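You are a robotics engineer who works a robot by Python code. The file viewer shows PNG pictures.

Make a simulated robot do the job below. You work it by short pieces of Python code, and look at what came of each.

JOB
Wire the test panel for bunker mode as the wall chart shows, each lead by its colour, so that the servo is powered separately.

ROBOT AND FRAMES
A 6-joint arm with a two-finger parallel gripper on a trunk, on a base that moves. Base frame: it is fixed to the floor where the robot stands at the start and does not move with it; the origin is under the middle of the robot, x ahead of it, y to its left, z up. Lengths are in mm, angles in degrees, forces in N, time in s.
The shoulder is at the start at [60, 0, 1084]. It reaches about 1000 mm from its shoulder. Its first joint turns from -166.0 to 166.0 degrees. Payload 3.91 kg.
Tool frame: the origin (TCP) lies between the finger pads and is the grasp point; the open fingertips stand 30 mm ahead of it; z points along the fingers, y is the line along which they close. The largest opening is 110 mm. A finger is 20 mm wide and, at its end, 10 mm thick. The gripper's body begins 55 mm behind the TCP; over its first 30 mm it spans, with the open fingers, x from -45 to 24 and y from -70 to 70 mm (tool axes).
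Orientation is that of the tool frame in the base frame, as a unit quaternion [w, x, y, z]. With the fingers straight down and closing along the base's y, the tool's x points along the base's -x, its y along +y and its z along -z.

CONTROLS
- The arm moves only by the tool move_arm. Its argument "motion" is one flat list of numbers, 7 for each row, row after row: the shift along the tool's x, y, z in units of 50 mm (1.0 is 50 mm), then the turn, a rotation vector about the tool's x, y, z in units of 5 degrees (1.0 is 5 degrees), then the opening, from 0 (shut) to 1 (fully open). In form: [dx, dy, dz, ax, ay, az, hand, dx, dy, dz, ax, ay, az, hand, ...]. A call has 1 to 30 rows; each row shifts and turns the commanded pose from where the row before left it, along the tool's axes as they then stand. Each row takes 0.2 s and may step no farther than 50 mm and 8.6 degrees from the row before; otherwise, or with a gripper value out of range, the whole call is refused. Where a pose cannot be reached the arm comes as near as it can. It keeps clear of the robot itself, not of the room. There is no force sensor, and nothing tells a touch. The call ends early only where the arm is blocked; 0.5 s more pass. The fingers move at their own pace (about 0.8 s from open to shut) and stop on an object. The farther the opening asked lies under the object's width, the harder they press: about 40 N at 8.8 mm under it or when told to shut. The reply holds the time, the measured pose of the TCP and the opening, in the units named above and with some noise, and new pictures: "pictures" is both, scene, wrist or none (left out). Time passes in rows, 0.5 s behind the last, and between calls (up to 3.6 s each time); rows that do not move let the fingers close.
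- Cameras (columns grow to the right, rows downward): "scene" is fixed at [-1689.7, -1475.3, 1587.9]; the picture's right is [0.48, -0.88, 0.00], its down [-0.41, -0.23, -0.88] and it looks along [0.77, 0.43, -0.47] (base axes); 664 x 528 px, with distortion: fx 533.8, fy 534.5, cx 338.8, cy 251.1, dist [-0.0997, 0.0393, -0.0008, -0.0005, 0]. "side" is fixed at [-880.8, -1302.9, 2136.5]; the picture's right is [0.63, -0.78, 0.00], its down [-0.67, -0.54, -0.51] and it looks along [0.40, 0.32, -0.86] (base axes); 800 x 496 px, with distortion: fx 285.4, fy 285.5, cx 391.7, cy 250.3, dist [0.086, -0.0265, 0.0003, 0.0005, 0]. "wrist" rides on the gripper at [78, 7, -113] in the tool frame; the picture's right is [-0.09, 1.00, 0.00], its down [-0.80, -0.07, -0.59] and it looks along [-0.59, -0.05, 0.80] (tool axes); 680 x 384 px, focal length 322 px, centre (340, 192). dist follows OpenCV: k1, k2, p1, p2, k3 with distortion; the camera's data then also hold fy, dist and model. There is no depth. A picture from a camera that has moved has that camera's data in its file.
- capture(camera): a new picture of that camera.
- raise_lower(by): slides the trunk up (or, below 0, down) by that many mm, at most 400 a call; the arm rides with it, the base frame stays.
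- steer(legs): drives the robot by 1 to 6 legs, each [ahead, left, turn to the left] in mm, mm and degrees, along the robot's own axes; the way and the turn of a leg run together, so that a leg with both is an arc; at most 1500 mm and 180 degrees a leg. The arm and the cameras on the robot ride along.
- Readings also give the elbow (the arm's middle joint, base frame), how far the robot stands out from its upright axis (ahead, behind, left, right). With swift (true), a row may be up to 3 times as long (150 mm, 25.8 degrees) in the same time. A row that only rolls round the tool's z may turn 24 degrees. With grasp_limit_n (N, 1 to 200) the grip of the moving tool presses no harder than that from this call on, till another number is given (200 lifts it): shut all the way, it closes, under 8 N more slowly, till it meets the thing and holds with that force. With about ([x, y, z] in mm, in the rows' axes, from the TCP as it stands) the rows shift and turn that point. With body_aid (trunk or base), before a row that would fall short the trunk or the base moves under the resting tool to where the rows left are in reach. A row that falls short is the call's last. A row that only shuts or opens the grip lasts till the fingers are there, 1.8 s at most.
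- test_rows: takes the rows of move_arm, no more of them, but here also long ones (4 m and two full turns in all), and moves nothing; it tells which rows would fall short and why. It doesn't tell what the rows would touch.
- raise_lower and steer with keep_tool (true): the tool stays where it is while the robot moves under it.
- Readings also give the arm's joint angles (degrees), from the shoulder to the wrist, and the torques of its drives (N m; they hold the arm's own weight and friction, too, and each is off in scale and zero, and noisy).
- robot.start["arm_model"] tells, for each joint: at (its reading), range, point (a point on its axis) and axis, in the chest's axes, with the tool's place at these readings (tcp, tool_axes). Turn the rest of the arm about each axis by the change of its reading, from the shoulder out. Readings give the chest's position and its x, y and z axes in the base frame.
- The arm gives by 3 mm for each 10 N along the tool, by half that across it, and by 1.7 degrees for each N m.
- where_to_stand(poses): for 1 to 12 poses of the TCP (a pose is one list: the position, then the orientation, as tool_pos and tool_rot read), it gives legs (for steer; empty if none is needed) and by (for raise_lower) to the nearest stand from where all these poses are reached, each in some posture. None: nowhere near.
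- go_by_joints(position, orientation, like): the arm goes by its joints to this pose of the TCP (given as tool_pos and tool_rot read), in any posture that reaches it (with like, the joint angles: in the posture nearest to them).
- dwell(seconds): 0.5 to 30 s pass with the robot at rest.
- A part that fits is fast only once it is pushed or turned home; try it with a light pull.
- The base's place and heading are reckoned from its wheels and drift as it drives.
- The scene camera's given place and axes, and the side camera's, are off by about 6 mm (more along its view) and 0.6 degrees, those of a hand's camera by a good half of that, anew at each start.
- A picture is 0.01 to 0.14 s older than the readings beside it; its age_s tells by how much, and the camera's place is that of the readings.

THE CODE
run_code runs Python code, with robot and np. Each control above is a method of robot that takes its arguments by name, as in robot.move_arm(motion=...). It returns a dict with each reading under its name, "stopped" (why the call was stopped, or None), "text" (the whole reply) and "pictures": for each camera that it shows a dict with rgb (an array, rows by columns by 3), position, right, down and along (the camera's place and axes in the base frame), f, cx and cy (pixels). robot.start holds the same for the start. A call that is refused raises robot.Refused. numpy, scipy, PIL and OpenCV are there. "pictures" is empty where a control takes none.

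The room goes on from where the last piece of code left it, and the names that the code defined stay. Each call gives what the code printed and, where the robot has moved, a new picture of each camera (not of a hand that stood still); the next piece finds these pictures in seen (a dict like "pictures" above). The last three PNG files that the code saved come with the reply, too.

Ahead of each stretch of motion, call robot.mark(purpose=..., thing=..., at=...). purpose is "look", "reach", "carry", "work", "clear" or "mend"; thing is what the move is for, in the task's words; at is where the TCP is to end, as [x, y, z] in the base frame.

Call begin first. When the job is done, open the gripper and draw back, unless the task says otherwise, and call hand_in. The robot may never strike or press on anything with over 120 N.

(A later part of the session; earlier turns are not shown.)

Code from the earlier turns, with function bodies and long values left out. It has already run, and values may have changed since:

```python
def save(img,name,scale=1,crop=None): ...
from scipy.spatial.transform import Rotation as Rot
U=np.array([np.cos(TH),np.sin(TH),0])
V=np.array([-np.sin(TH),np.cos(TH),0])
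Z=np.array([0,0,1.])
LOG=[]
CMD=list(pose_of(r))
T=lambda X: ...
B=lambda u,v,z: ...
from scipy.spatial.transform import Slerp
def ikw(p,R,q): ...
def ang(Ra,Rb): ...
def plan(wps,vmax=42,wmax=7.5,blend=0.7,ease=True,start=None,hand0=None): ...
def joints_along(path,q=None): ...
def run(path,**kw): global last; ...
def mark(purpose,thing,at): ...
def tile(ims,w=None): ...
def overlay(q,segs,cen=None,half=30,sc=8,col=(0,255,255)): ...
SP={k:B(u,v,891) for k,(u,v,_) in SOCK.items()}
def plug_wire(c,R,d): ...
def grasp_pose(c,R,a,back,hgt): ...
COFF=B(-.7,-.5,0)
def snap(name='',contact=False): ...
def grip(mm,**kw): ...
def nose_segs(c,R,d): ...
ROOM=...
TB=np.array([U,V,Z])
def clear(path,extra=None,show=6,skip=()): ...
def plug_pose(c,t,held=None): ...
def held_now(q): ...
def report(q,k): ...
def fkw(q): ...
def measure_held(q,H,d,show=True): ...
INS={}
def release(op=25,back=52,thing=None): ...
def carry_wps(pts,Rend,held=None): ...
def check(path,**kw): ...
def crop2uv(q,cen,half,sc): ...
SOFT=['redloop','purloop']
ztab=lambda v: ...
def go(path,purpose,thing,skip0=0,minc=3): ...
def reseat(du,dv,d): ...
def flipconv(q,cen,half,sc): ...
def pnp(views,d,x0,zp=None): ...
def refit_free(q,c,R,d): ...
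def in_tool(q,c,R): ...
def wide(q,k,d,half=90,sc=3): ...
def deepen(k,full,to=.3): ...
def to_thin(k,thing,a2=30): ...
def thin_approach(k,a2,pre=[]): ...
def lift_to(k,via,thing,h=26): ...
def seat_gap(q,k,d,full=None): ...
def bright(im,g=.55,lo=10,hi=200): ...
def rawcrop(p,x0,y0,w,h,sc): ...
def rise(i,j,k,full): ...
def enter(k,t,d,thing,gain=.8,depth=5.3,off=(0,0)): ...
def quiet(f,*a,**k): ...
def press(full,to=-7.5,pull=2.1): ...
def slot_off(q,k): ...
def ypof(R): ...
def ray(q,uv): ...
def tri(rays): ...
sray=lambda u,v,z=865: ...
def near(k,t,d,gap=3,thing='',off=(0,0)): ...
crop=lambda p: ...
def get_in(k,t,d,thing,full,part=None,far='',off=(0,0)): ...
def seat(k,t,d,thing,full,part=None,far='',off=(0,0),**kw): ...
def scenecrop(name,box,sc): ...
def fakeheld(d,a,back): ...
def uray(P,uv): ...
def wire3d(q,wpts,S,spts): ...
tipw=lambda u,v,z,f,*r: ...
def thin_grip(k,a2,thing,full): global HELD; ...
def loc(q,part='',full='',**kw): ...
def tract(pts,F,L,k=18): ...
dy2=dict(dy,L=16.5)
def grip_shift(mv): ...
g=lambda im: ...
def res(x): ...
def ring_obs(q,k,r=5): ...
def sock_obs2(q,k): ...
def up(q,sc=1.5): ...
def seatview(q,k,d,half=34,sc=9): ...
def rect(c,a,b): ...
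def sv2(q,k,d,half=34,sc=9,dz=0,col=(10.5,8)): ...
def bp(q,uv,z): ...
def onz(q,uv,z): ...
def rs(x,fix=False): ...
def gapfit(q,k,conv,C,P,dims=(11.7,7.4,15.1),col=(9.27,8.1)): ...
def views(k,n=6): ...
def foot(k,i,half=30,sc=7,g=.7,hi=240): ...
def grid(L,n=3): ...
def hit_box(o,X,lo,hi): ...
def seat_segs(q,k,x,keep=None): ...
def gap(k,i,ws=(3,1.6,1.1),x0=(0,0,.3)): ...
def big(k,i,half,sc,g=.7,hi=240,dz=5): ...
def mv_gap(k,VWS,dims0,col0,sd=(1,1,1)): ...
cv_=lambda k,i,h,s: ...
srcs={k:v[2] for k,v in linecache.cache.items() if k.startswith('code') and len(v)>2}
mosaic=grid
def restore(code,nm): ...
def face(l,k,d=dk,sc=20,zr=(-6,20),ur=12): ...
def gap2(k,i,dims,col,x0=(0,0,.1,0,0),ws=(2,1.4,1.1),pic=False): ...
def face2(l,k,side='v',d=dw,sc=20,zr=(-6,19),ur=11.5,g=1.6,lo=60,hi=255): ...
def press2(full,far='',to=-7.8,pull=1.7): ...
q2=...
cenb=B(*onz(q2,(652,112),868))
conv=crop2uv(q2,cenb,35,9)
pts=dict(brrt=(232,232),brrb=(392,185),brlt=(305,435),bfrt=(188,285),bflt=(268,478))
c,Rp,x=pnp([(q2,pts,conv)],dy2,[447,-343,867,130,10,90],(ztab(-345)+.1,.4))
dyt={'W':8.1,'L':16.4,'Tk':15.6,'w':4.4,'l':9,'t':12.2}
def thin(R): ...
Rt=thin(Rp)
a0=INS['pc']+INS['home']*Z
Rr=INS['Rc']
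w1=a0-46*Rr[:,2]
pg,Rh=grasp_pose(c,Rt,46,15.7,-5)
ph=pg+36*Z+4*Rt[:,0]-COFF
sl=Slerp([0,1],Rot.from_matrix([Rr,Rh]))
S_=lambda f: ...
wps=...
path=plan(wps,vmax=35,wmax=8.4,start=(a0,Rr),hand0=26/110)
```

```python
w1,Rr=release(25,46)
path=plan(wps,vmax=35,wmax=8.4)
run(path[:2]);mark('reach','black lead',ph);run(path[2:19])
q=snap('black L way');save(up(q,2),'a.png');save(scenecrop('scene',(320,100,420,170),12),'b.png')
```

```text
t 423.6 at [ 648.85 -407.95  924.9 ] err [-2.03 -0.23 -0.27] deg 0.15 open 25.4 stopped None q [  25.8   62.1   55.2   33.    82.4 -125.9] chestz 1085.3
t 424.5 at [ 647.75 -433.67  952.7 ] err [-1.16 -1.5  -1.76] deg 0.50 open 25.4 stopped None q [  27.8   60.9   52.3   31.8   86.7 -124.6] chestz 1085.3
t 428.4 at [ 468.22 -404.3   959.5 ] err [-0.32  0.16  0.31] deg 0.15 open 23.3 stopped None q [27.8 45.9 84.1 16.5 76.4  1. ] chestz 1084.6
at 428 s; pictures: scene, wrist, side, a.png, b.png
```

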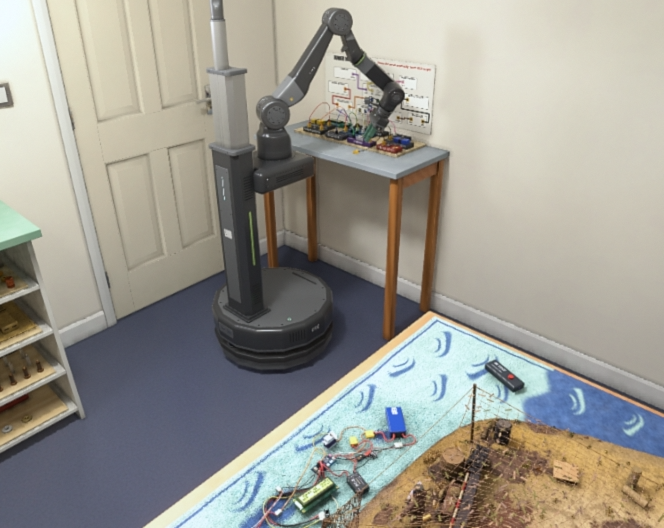

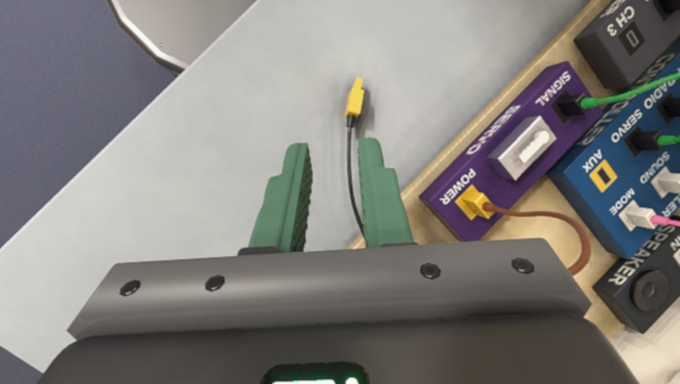

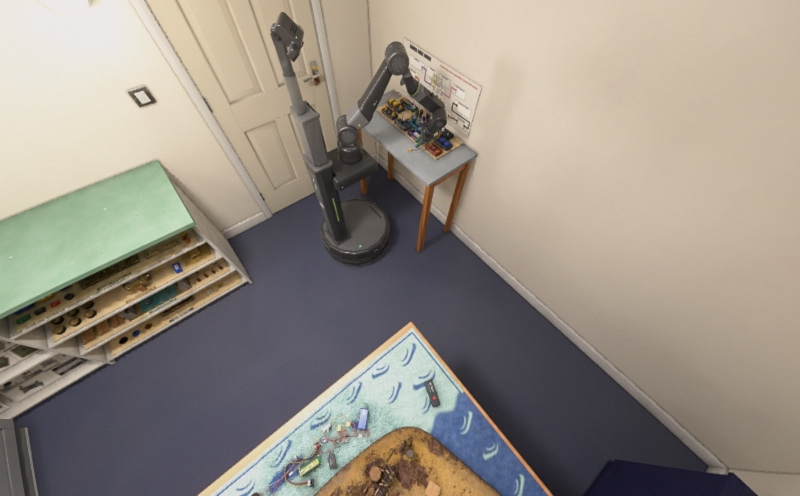

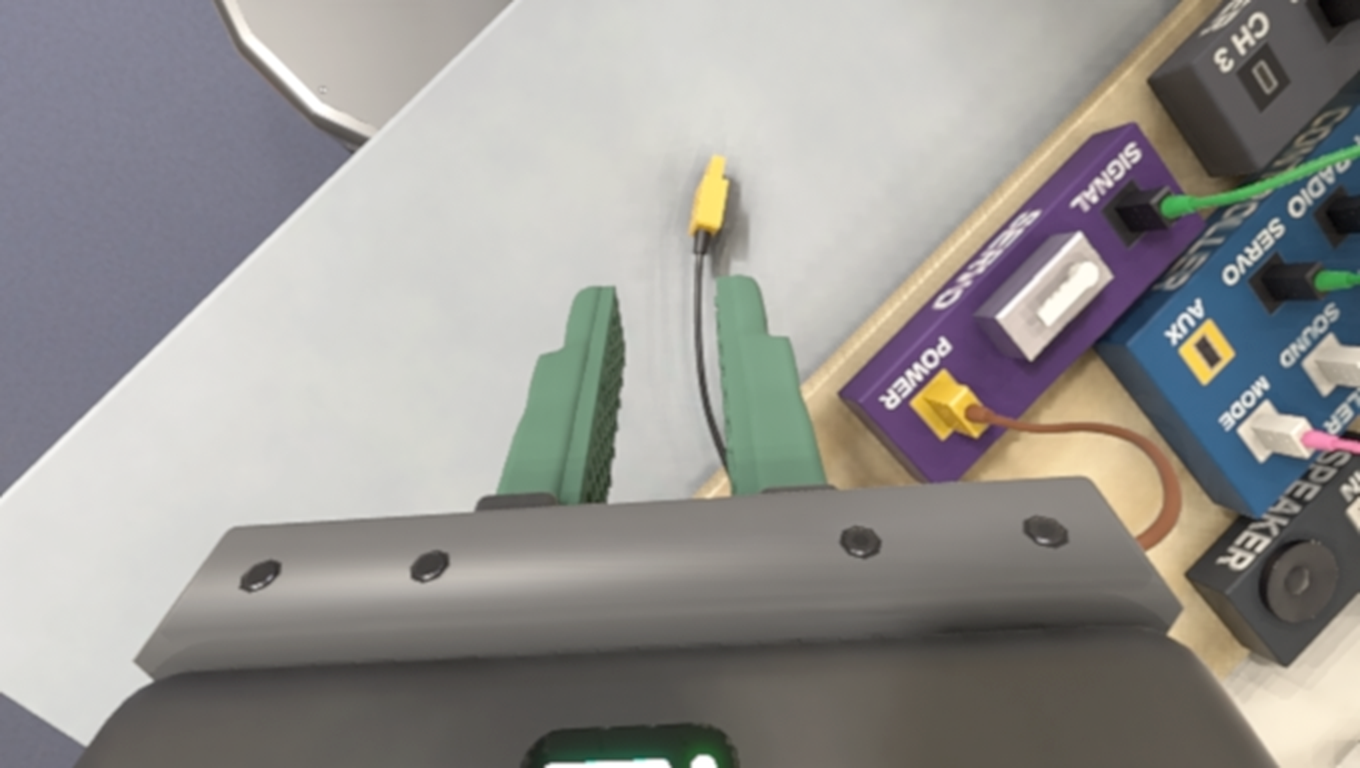

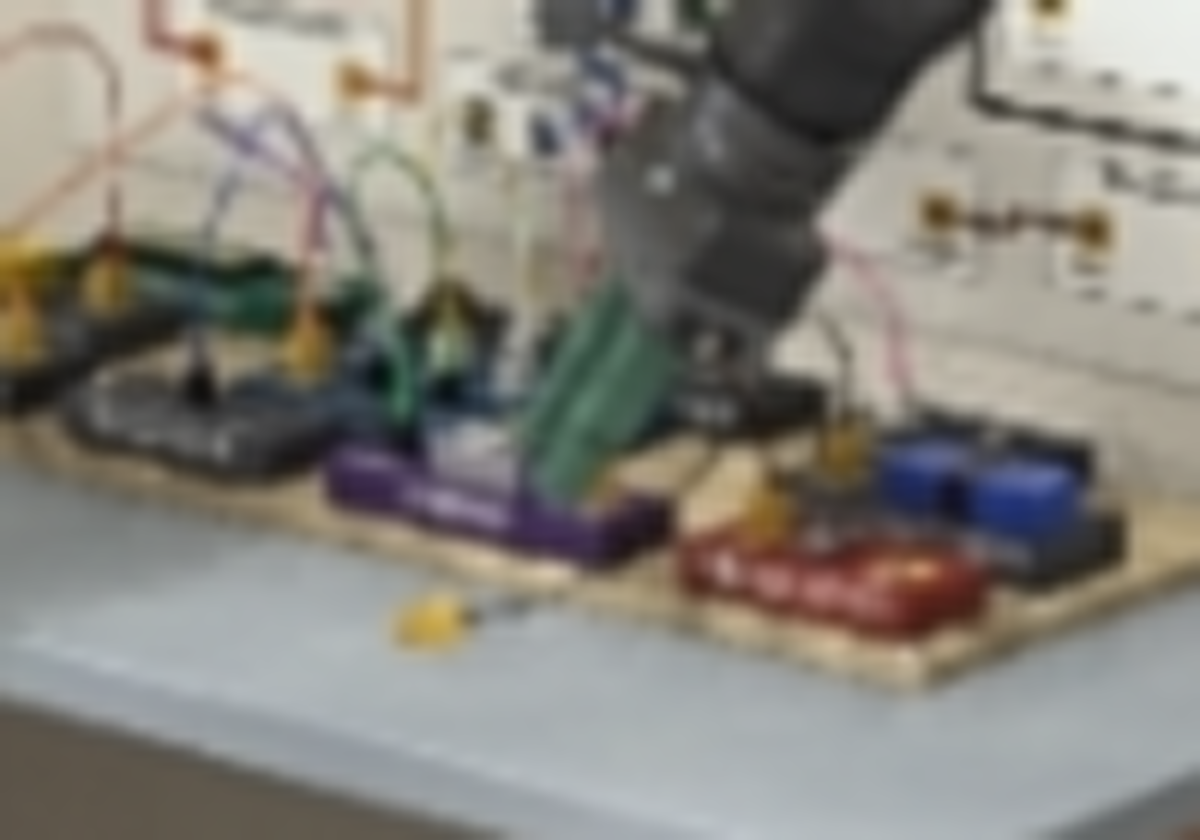

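```python
loc(q,full='AUX CH3 SPOW/p')
cen=c-5*Rt[:,0]
qq=dict(q,rgb=np.asarray(bright(q['rgb'],1.5,30,255)))
save(np.hstack([overlay(qq,[],cen=cen,half=26,sc=13),overlay(qq,plug_wire(c,Rt,dyt),cen=cen,half=26,sc=13)]),'a.png')
```

```text
loc res {'AUX': [0.1, -0.0], 'CH3': [-0.1, 0.0], 'SPOW': [0.0, -0.0]} shift [-0.25 -0.04 -0.96]
at 428 s; pictures: a.png
```

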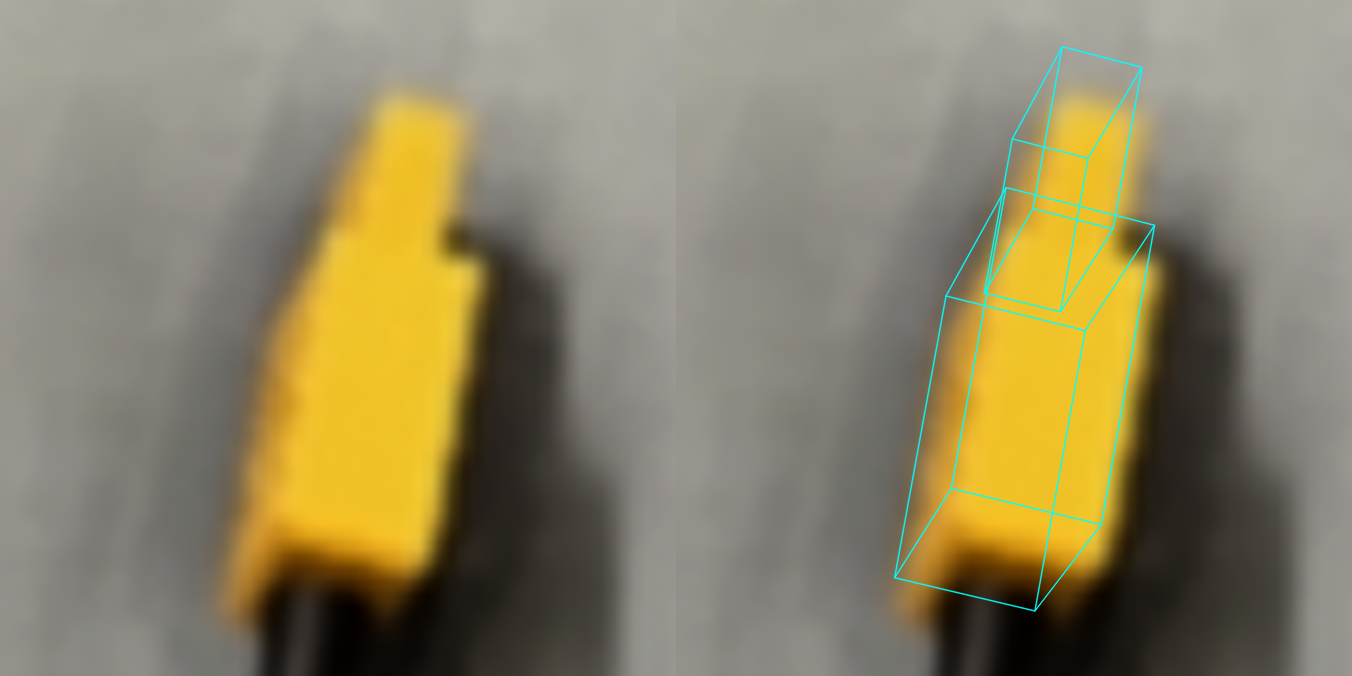

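```python
cvB=crop2uv(q,cen,26,13)
pB=dict(nflt=(388,90),nfrt=(470,110),bflt=(332,226),bfrt=(487,262),brlt=(275,535),brrt=(432,572),brlb=(215,610),bflb=(272,330))
pA=dict(brrb=(232,232),brlb=(392,185),brrt=(305,435),bfrb=(188,285),bfrt=(268,478))
x0=[446,-343,867,123,10,0]
c1,R1,x1=pnp([(q,pB,cvB)],dyt,x0,(ztab(-345)+.1,.4))
c,Rt,x=pnp([(q,pB,cvB),(q2,pA,conv)],dyt,x0,(ztab(-345)+.1,.4))
save(np.hstack([overlay(qq,plug_wire(c,Rt,dyt),cen=cen,half=26,sc=13),overlay(q2,plug_wire(c,Rt,dyt),cen=cenb,half=26,sc=13)]),'a.png')
```

```text
[ 447.12 -342.94  867.07  123.6     9.68   -0.84] res 0.46 sd [0.15 0.18 0.4  0.72 1.07 1.19] low 859.3
[ 447.15 -343.13  867.67  123.29   10.58   -1.78] res 0.73 sd [0.12 0.12 0.18 0.5  0.7  0.62] low 859.9
at 428 s; pictures: a.png
```

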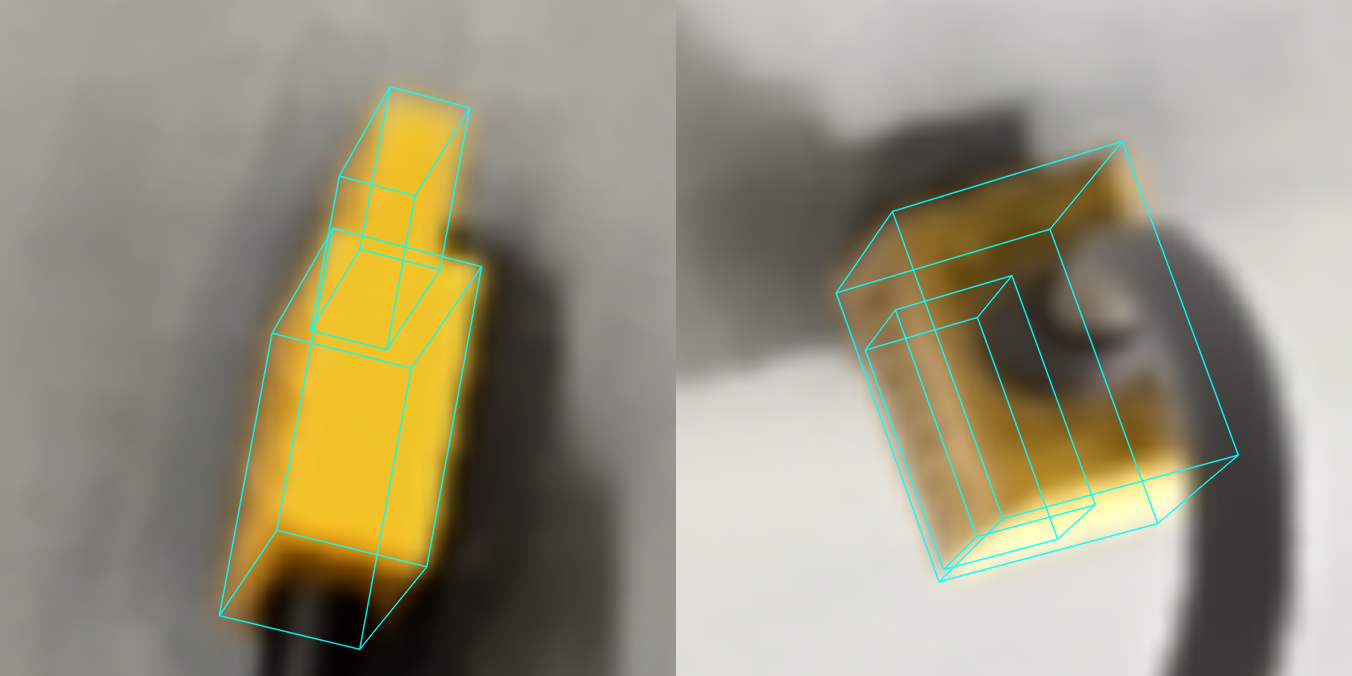

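```python
pg,Rg=grasp_pose(c,Rt,43,15.4,-5.5);pc=pg-COFF+.3*Z
sl=Slerp([0,1],Rot.from_matrix([CMD[1],Rg]))
path=plan([(pc+24*Z-6*Rt[:,0],Rg,20/110,.8),(pc+9*Z,Rg,None,.6),(pc,Rg,None,.4)],vmax=26,wmax=8,blend=.4)
go(path,'reach','black lead',0,minc=2)
qd=snap('black L down');save(up(qd,2),'b.png')
save(tile([overlay(qd,[],cen=c-4*Rt[:,0],half=40,sc=8),overlay(qd,plug_wire(c,Rt,dyt),cen=c-4*Rt[:,0],half=40,sc=8)]),'a.png')
```

```text
6 rows; nan 0 end q [25. 54. 85. 20. 74. 19.] margin [137.  64.  67. 144.  38. 152.] forearm: wall 154, above 1015 1
  clear [(5.0, 'finger', 'table', 5), (15.1, 'body', 'ROUTplug', 5), (18.2, 'back', 'ROUTplug', 5)]
  soft [(-11.7, 'back', 'blkarch', 4), (-9.9, 'back', 'brnloop', 4), (-9.7, 'body', 'brnloop', 3)]
t 429.9 at [ 460.01 -364.63  894.2 ] err [-1.48  0.05 -1.26] deg 0.44 open 20.4 stopped None q [24.8 53.6 85.8 19.8 73.2 19. ] chestz 1084.6
at 430 s; pictures: scene, wrist, side, b.png, a.png
```

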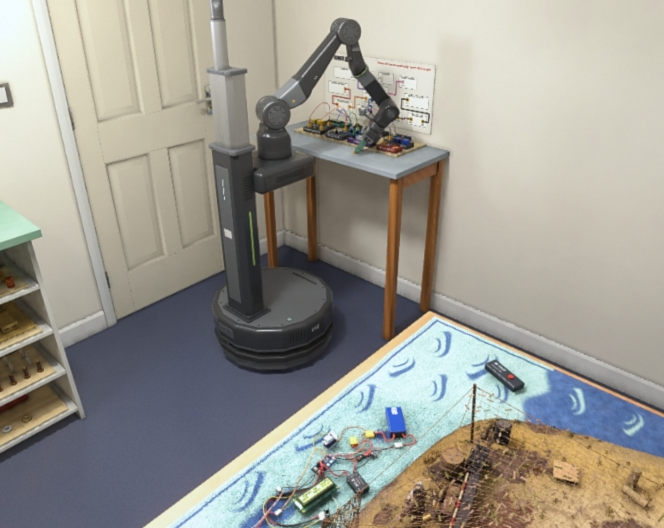

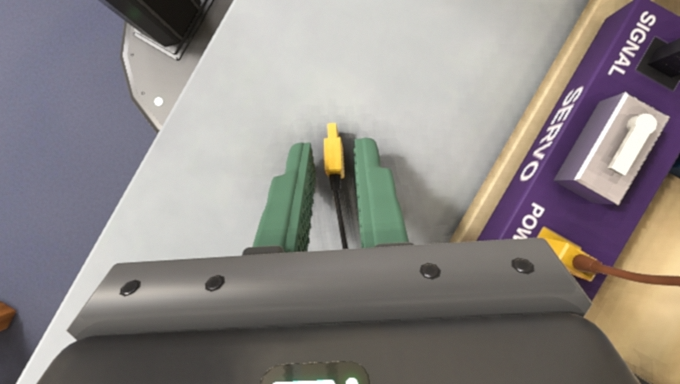

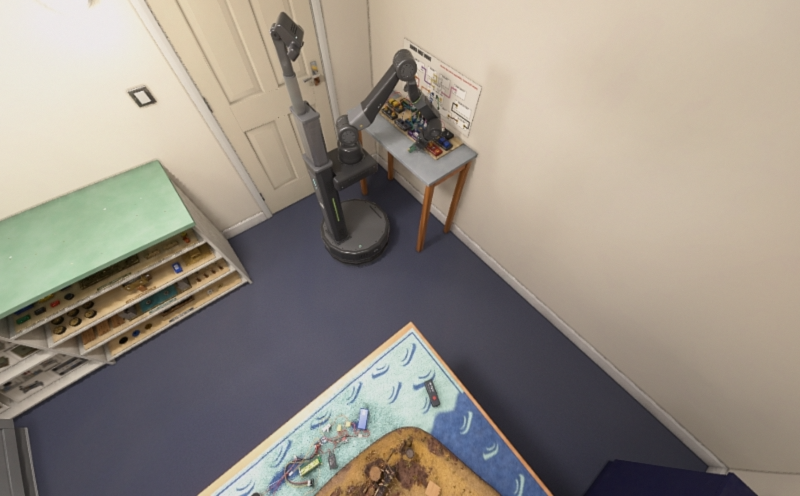

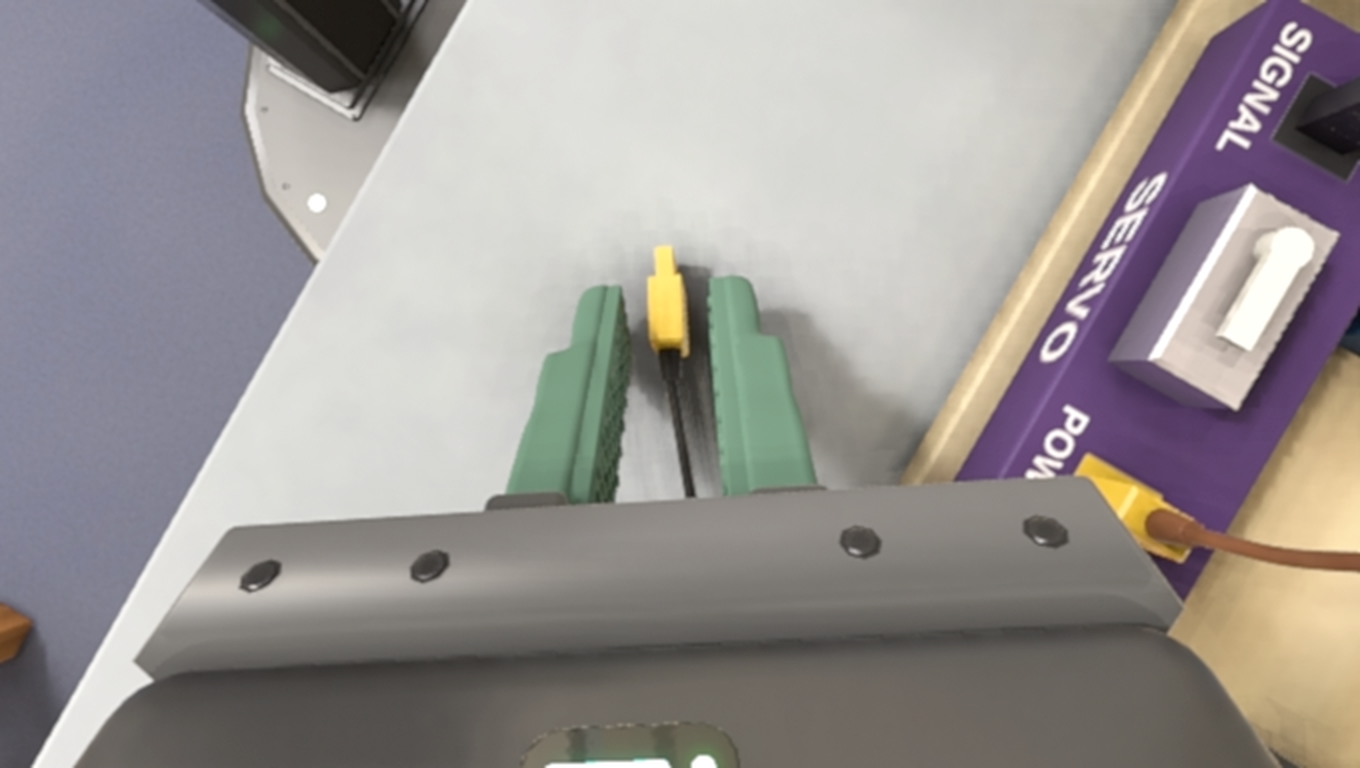

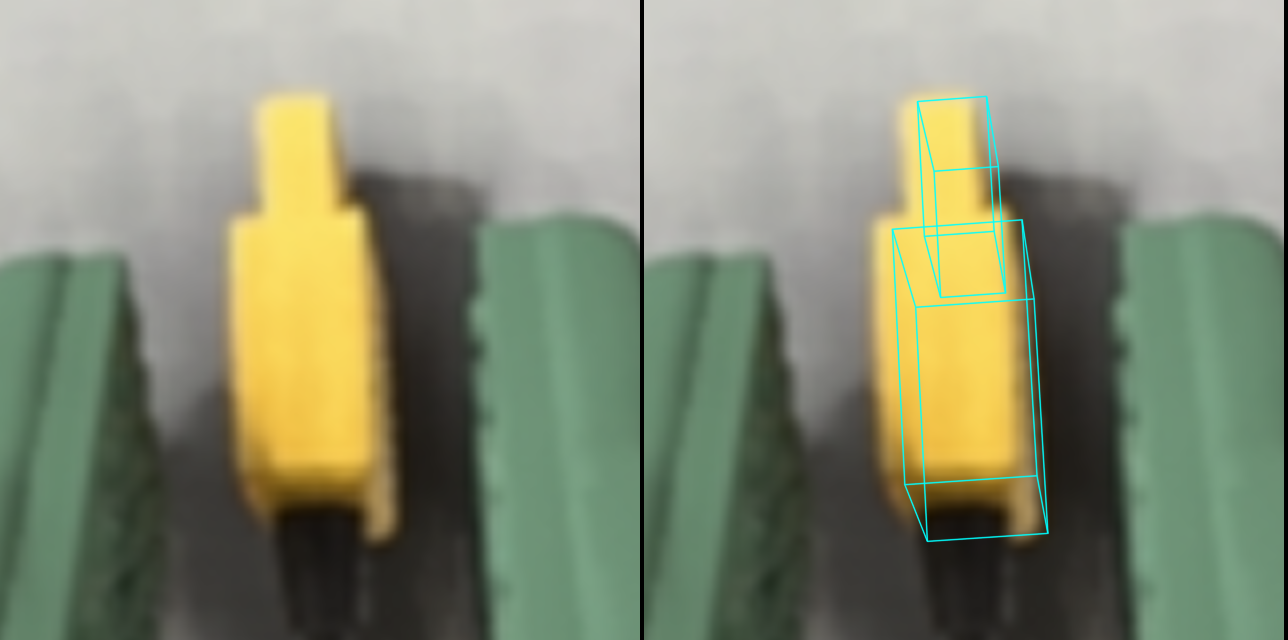

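```python
grip(0);q3=snap('black L shut');loc(q3,part='SIG') if False else None
cen=c-4*Rt[:,0]
save(np.hstack([overlay(dict(qd,rgb=np.asarray(bright(qd['rgb'],.8,10,255))),[],cen=cen,half=35,sc=11),overlay(dict(q3,rgb=np.asarray(bright(q3['rgb'],.7,10,255))),[],cen=cen,half=35,sc=11)]),'a.png')
```

```text
t 431.2 at [ 460.06 -364.82  894.  ] err [-1.43 -0.15 -1.46] deg 0.24 open 7.0 stopped None q [25.  53.6 85.8 20.1 73.1 19.2] chestz 1084.6
at 431 s; pictures: scene, wrist, side, a.png
```

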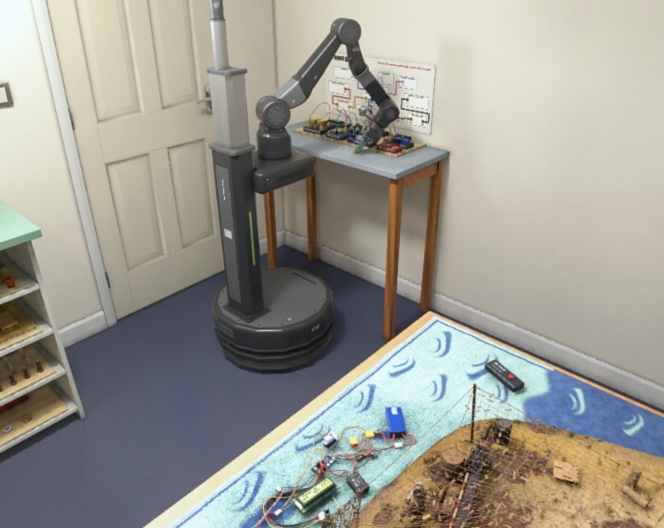

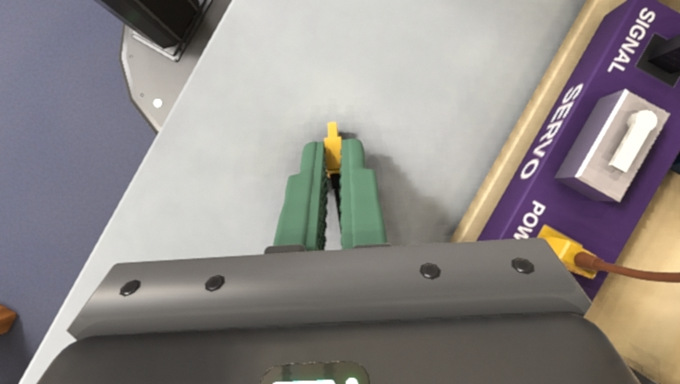

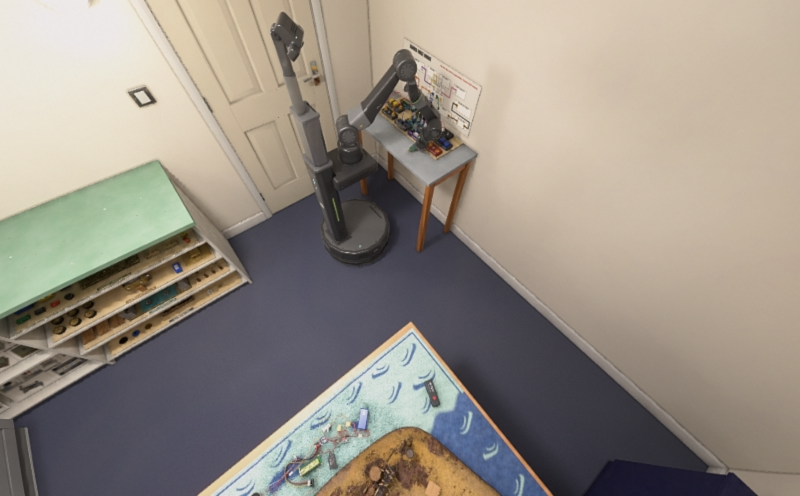

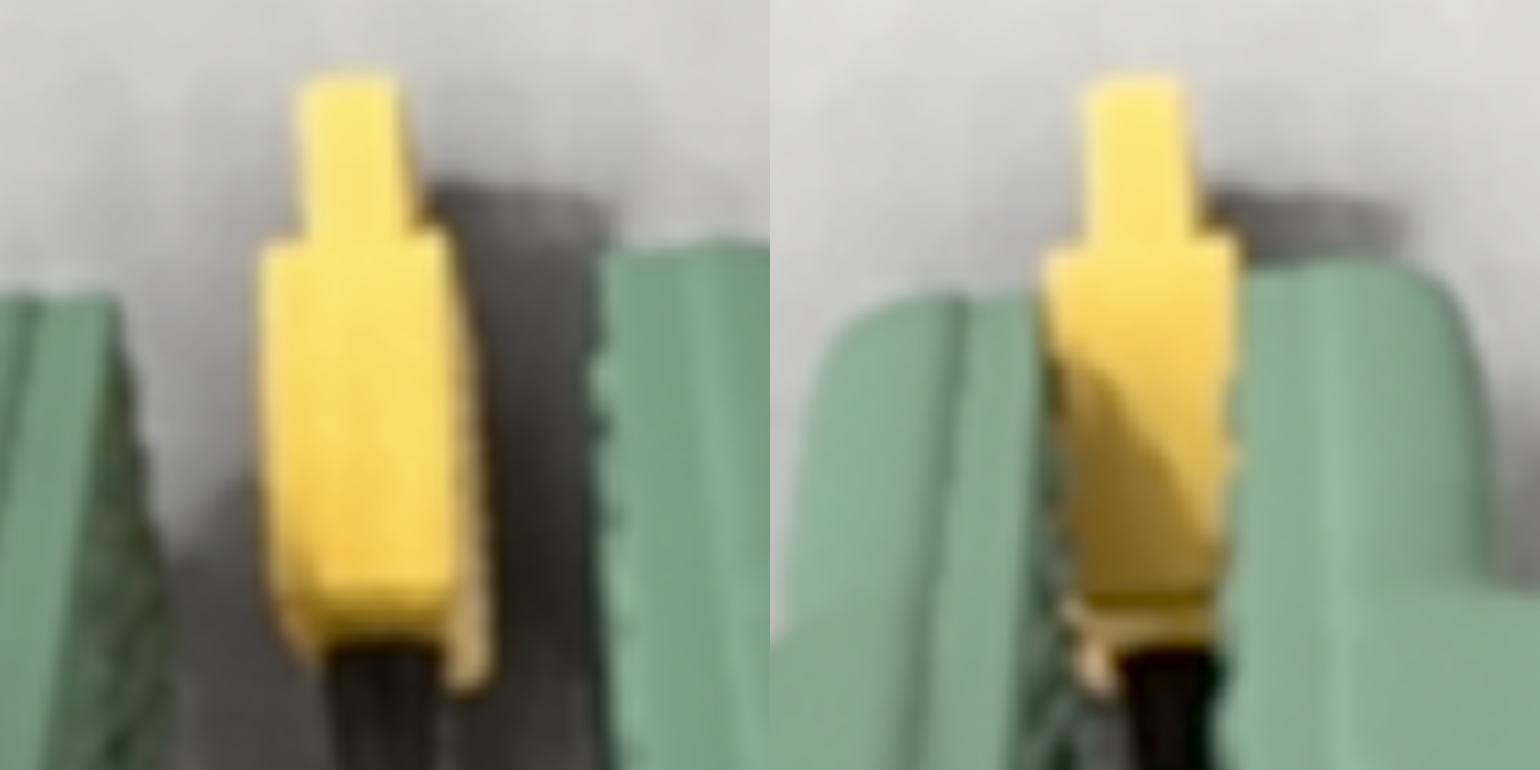

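```python
cvD=crop2uv(qd,cen,35,11);cv3=crop2uv(q3,cen,35,11)
pD=dict(nflt=(300,75),nfrt=(400,70),bflt=(258,243),bfrt=(448,228),brlt=(275,603),brrt=(455,593),brrb=(497,690),bfrb=(480,335))
p3=dict(nflt=(313,78),nfrt=(415,72),bflt=(272,250),bfrt=(470,234),brlt=(292,610),brlb=(312,697))
cD,RD,xD=pnp([(qd,pD,cvD)],dyt,x,(ztab(-345)+.1,.4));HD=in_tool(qd,cD,RD)
c3,R3_,x3=pnp([(q3,p3,cv3)],dyt,x,(ztab(-345)+.1,.4));H3=in_tool(q3,c3,R3_)
for H_ in (HD,H3): print(H_[0],'a %.1f'%np.degrees(np.arctan2(H_[1][0,0],H_[1][2,0])))
print(T(qd['hp']),T(q3['hp']),T(qd['tp']),T(q3['tp']),T(q['hp']-q['tp']))
```

```text
[ 446.51 -343.03  867.68  122.33   11.07   -5.85] res 1.83 sd [0.12 0.12 0.38 0.49 0.83 0.87] low 859.7
in tool [ 4.34  0.19 36.98] skew [-3.9   0.04 -1.19] clear 1.3 apex [ 455.16 -356.11  864.78]
[ 446.18 -343.22  867.53  122.55   12.38    0.69] res 0.96 sd [0.17 0.16 0.42 0.65 1.19 1.31] low 859.6
in tool [ 4.52 -0.36 36.99] skew [ 2.57 -0.01 -0.55] clear 1.6 apex [ 455.29 -356.17  864.55]
[ 4.34 -0.1  36.98] a 42.5
[ 4.52 -0.1  36.99] a 41.2
[ 459.87 -364.71  894.85] [ 459.92 -364.81  894.61] [ 460.01 -364.63  894.2 ] [ 460.06 -364.82  894.  ] [-0.38 -0.18 -1.58]
at 431 s; pictures: none, as the robot has not moved
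```

```python
hR_=Slerp([0,1],Rot.from_matrix([HD[1],H3[1]]))(.5).as_matrix()
HELD=measure_held(q3,(np.array([4.43,-.1,36.98]),hR_),dyt)
c0=held_now(q3)[0];a,R=plug_pose(SP['RIN']+28*Z,-U)
wps=carry_wps([(c0+B(2,-6,24),0,.7),(B(462,-415,922),.4),(B(505,-470,940),.85),(B(550,-479,938),1,.8)],R)+[(a-COFF,R,None,.5)]
path=plan(wps,vmax=35,wmax=8.4);print(joints_along(path))
go(path,'carry','black lead',1)
q=snap('RIN hover');save(up(q,2),'b.png')
```

```text
nose [ 0.13 -0.04  4.55] e 0.06 rear [0.39]
held [ 4.52 -0.06 37.08] a=41.8 finger clearance 1.6
[[  25.14   52.34   85.15   19.6    74.61   19.4 ]
 [  25.44   49.84   85.92   18.37   73.57   17.56]
 [  25.76   46.75   87.98   16.59   69.02   13.18]
 [  26.24   43.76   90.35   15.17   63.54    8.09]
 [  26.97   40.88   92.75   14.33   57.77    2.44]
 [  27.83   38.4    95.02   14.35   51.75   -3.86]
 [  28.69   36.62   96.99   15.54   45.54  -10.89]
 [  29.76   35.35   98.66   18.36   39.26  -19.59]
 [  31.25   34.47   99.83   23.42   33.74  -30.53]
 [  33.39   34.01  100.34   31.79   29.42  -45.14]
 [  35.86   34.31   99.93   43.08   27.06  -62.47]
 [  37.76   35.67   98.64   54.86   26.38  -79.18]
 [  39.04   37.77   97.09   65.16   26.68  -93.18]
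 [  39.29   39.88   95.88   70.23   26.7   -99.62]
 [  39.08   41.14   95.22   71.66   26.4  -101.1 ]]
14 rows; nan 0 end q [  39.   41.   95.   72.   26. -101.] margin [125.  68.  52.  92.  41.  71.] forearm: wall 161, above 1015 33
  clear [(23.9, 'finger', 'sink', 13), (29.4, 'finger', 'reg', 13), (29.6, 'finger', 'table', 0)]
  soft [(-8.1, 'back', 'blkarch', 0), (-7.9, 'back', 'brnloop', 0), (-7.6, 'body', 'brnloop', 0)]
t 434.6 at [ 539.95 -479.6   950.6 ] err [-2.03 -0.67  0.19] deg 0.17 open 7.0 stopped None q [  39.4   41.1   95.5   72.    26.4 -101.9] chestz 1084.6
at 435 s; pictures: scene, wrist, side, a.png, b.png
```

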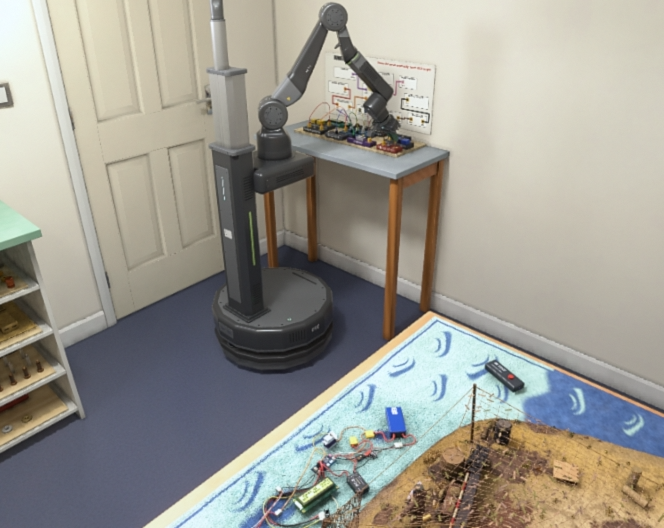

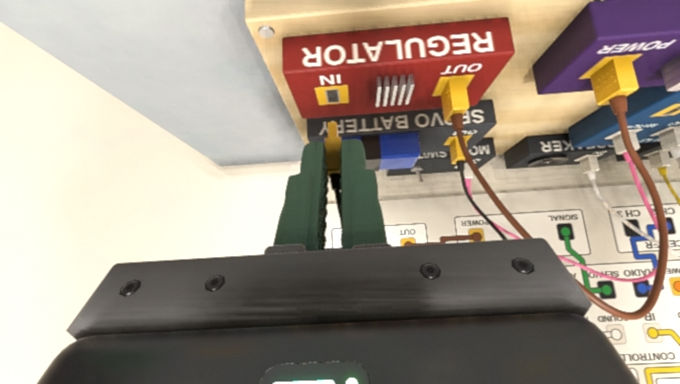

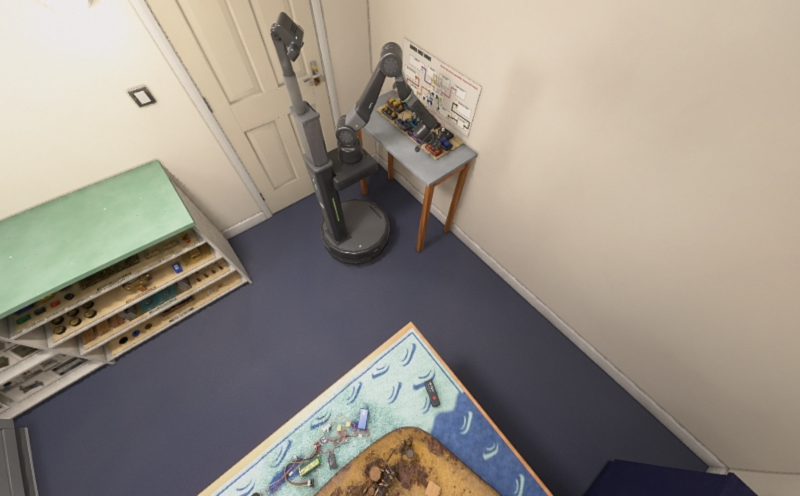

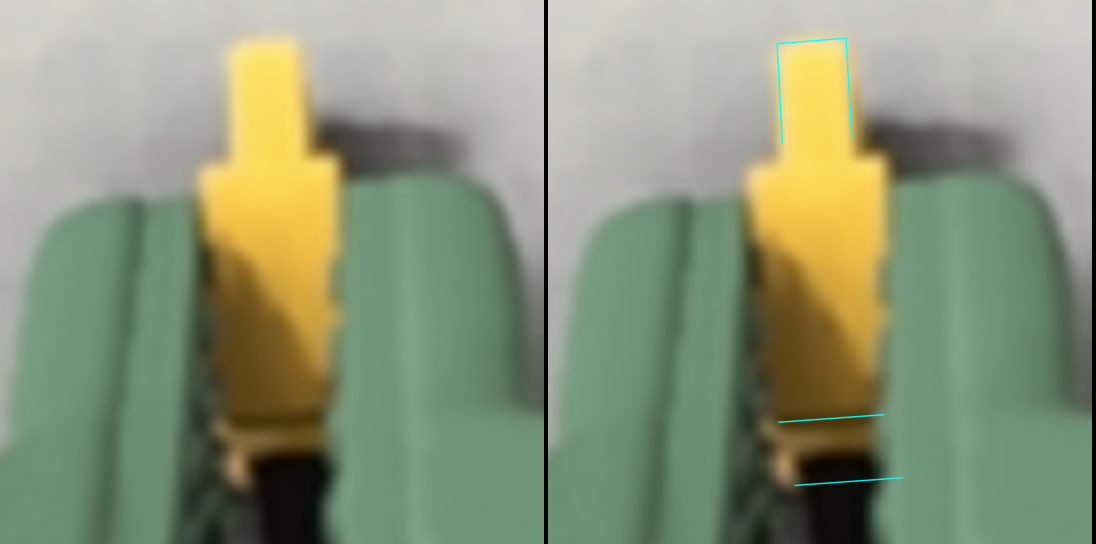

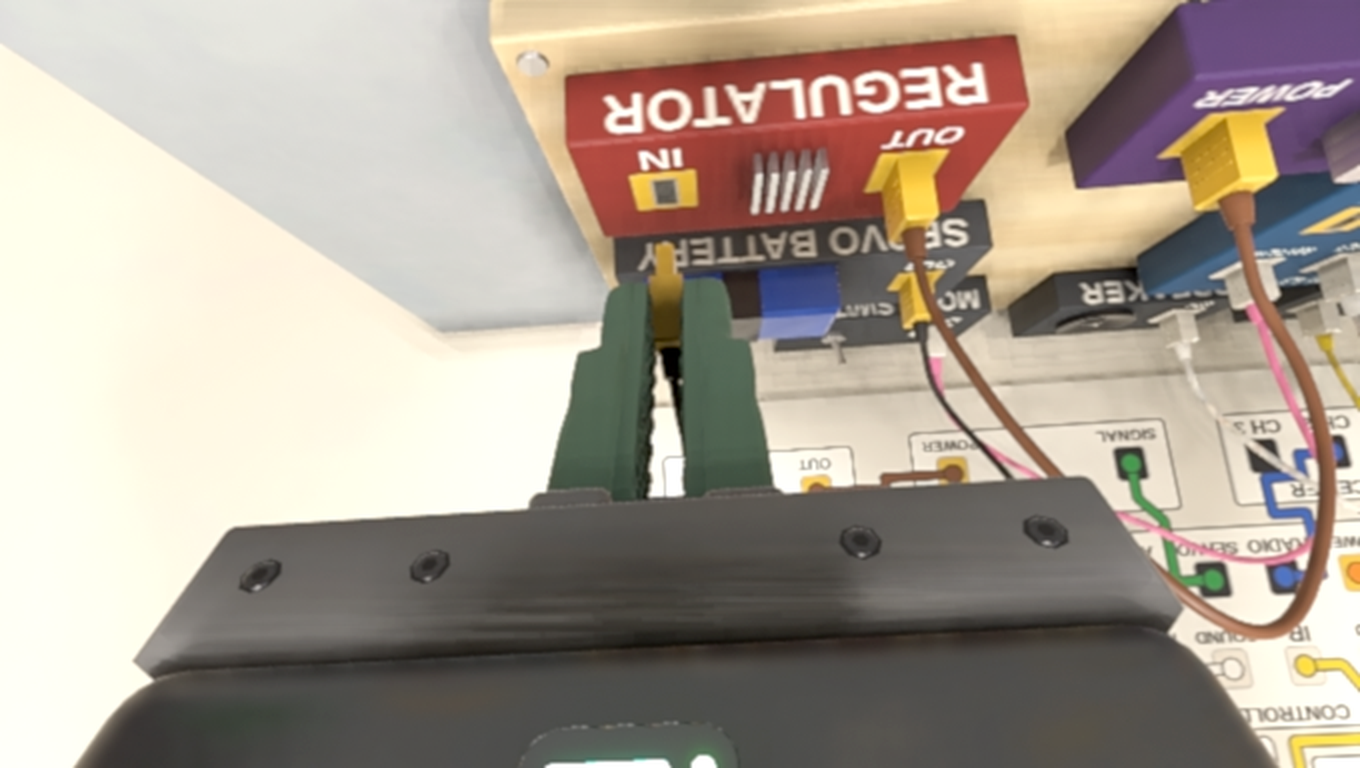

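```python
loc(q,full='RIN ROUT/p SPOW/p');report(q,'RIN')
save(mosaic([face2(q,k,'u',d=dy2,g=1,lo=20,hi=230) for k in('SBAT','ROUT','SPOW')]),'a.png');save(mosaic([gap(k,q) for k in('SBAT','ROUT','SPOW')]),'b.png')
```

```text
loc res {'RIN': [-0.0, 0.0], 'ROUT': [0.0, -0.1], 'SPOW': [-0.0, 0.0]} shift [-0.39  0.13 -0.42]
plug-sock [-0.97 -0.66 27.43] cmd-hand [1.64 1.11 0.54] tilt [-0.1   0.06  0.02] torq [-0.85, -21.42, 0.73, -4.18, -0.28, -0.06, -0.07]
SBAT  gap 0.69 [-0.03 -0.17  0.69] e 0.22
ROUT  gap 0.20 [ 0.15 -0.03  0.2 ] e 0.19
SPOW  gap 0.09 [-0.13  0.03  0.09] e 0.18
at 435 s; pictures: a.png, b.png
```

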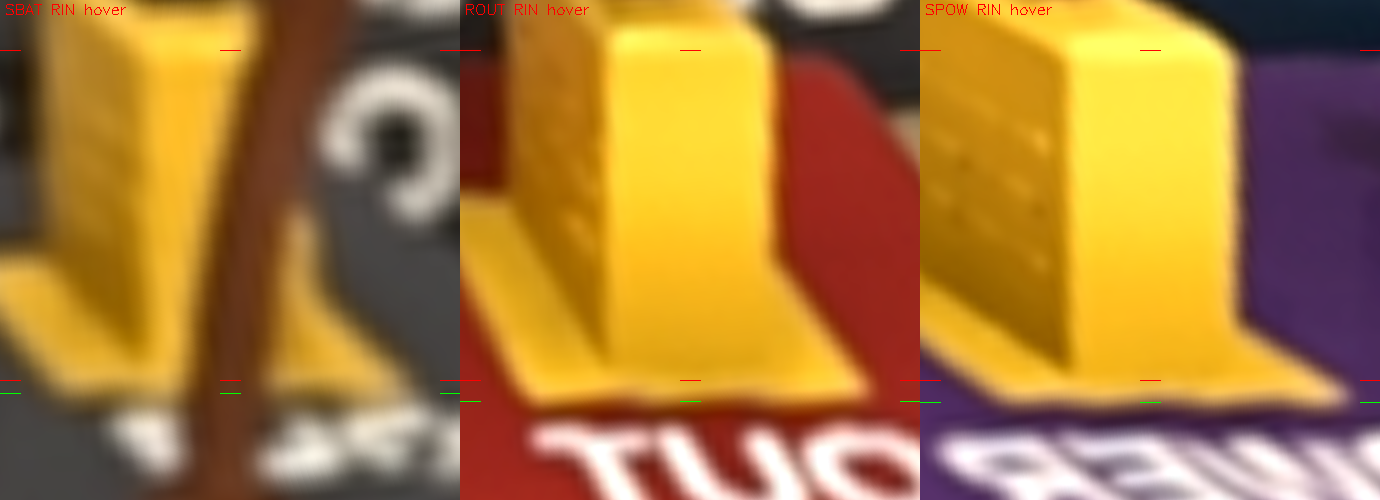

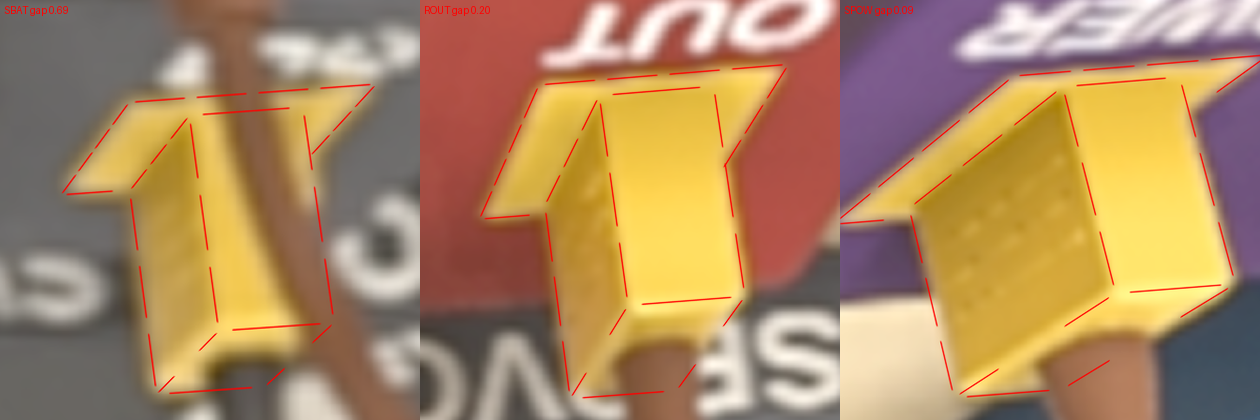

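```python
FULL='ROUT/p SPOW/p'
ok=get_in('RIN',-U,dyt,'black lead',FULL,None,'',(0.5,.1))
if ok: q1,q2=press2(FULL,to=-8.5)
```

```text
t 435.3 at [ 541.84 -480.19  934.  ] err [-1.25 -1.76 -0.16] deg 0.27 open 7.0 stopped None q [  40.1   43.5   95.3   76.6   26.7 -107.2] chestz 1084.6
loc res {'RIN': [0.0, -0.2], 'ROUT': [-0.0, 0.1], 'SPOW': [-0.0, 0.1]} shift [ 1.4   0.09 -0.79]
plug-sock [ 2.22 -0.1  10.58] cmd-hand [-0.31  1.24  1.24] tilt [ 0.29 -0.12 -0.14] torq [-0.36, -21.01, 0.39, -4.16, -0.21, 0.03, -0.08]
t 436.5 at [ 539.41 -478.6   930.7 ] err [-2.3  -0.32  3.8 ] deg 0.71 open 7.0 stopped None q [  40.6   44.1   95.4   78.5   27.  -109.6] chestz 1084.8
   plug-sock [-0.42  1.    7.92] cmd 3.7 torq [ -0.27 -15.47  -0.88  -0.95  -0.63  -0.02]
loc res {'ROUT': [-0.1, 0.6], 'SPOW': [0.0, -0.3]} shift [-0.19 -1.42  1.12]
plug-sock [-1.39 -0.73  9.33] cmd-hand [ 2.27  2.02 -4.52] tilt [-0.03 -0.78  0.28] torq [-0.27, -15.47, 1.07, -0.88, -0.95, -0.63, -0.02]
NOT SURELY IN
at 437 s; pictures: scene, wrist, side, a.png
```

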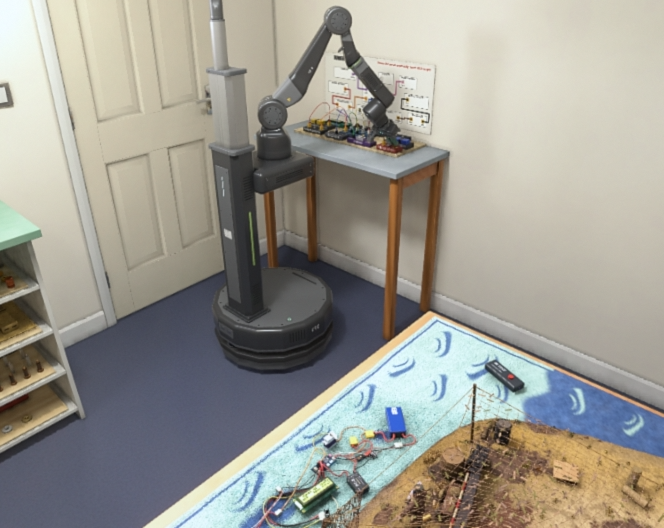

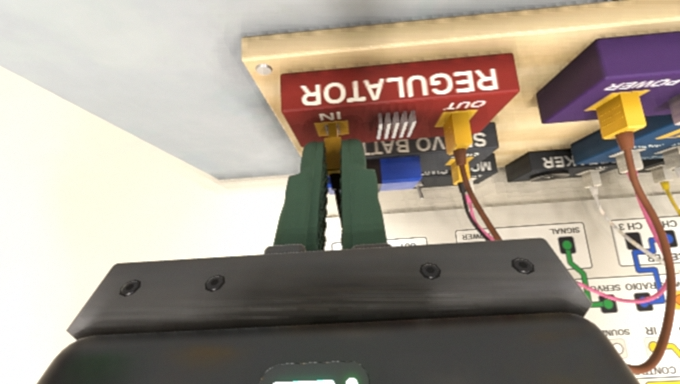

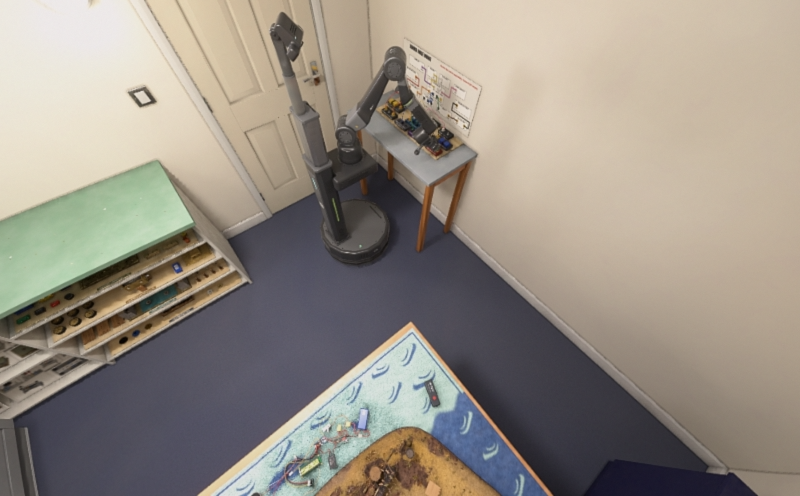

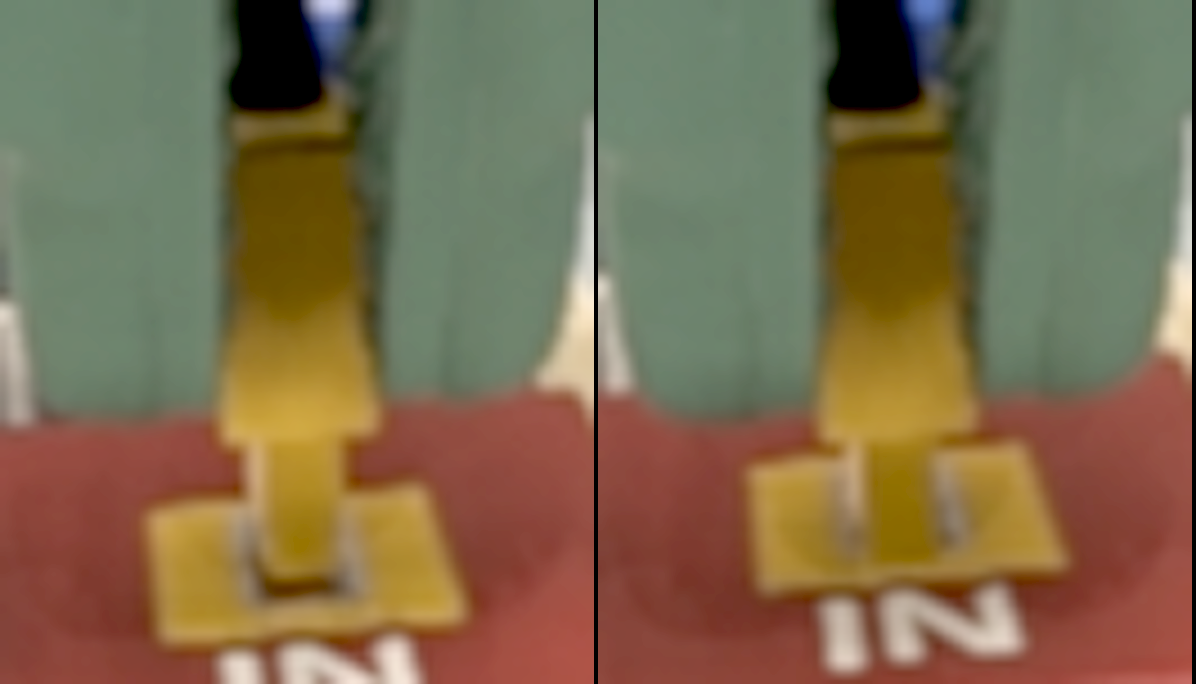

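```python
p=LOG[-1];loc(p,full='ROUT/p RIN/p SPOW/p');report(p,'RIN')
c_,R_=held_now(p)
save(overlay(dict(p,rgb=np.asarray(bright(p['rgb'],.7,10,230))),nose_segs(c_,R_,dyt)+rect(SP['RIN'],U*9.8,V*8.85)+rect(SP['RIN'],U*6.4,V*2.5),cen=SP['RIN']+3*Z,half=24,sc=18),'a.png')
save(overlay(dict(p,rgb=np.asarray(bright(p['rgb'],.7,10,230))),[],cen=SP['RIN']+3*Z,half=24,sc=18),'b.png')
```

```text
loc res {'ROUT': [-1.4, 0.8], 'RIN': [0.2, -0.0], 'SPOW': [0.1, -0.2]} shift [ 1.01 -0.33  0.56]
!!! poor fit
plug-sock [-0.18  0.35  8.78] cmd-hand [ 1.07  0.93 -3.97] tilt [-0.04 -0.79  0.26] torq [-0.27, -15.47, 1.07, -0.88, -0.95, -0.63, -0.02]
at 437 s; pictures: a.png, b.png
```

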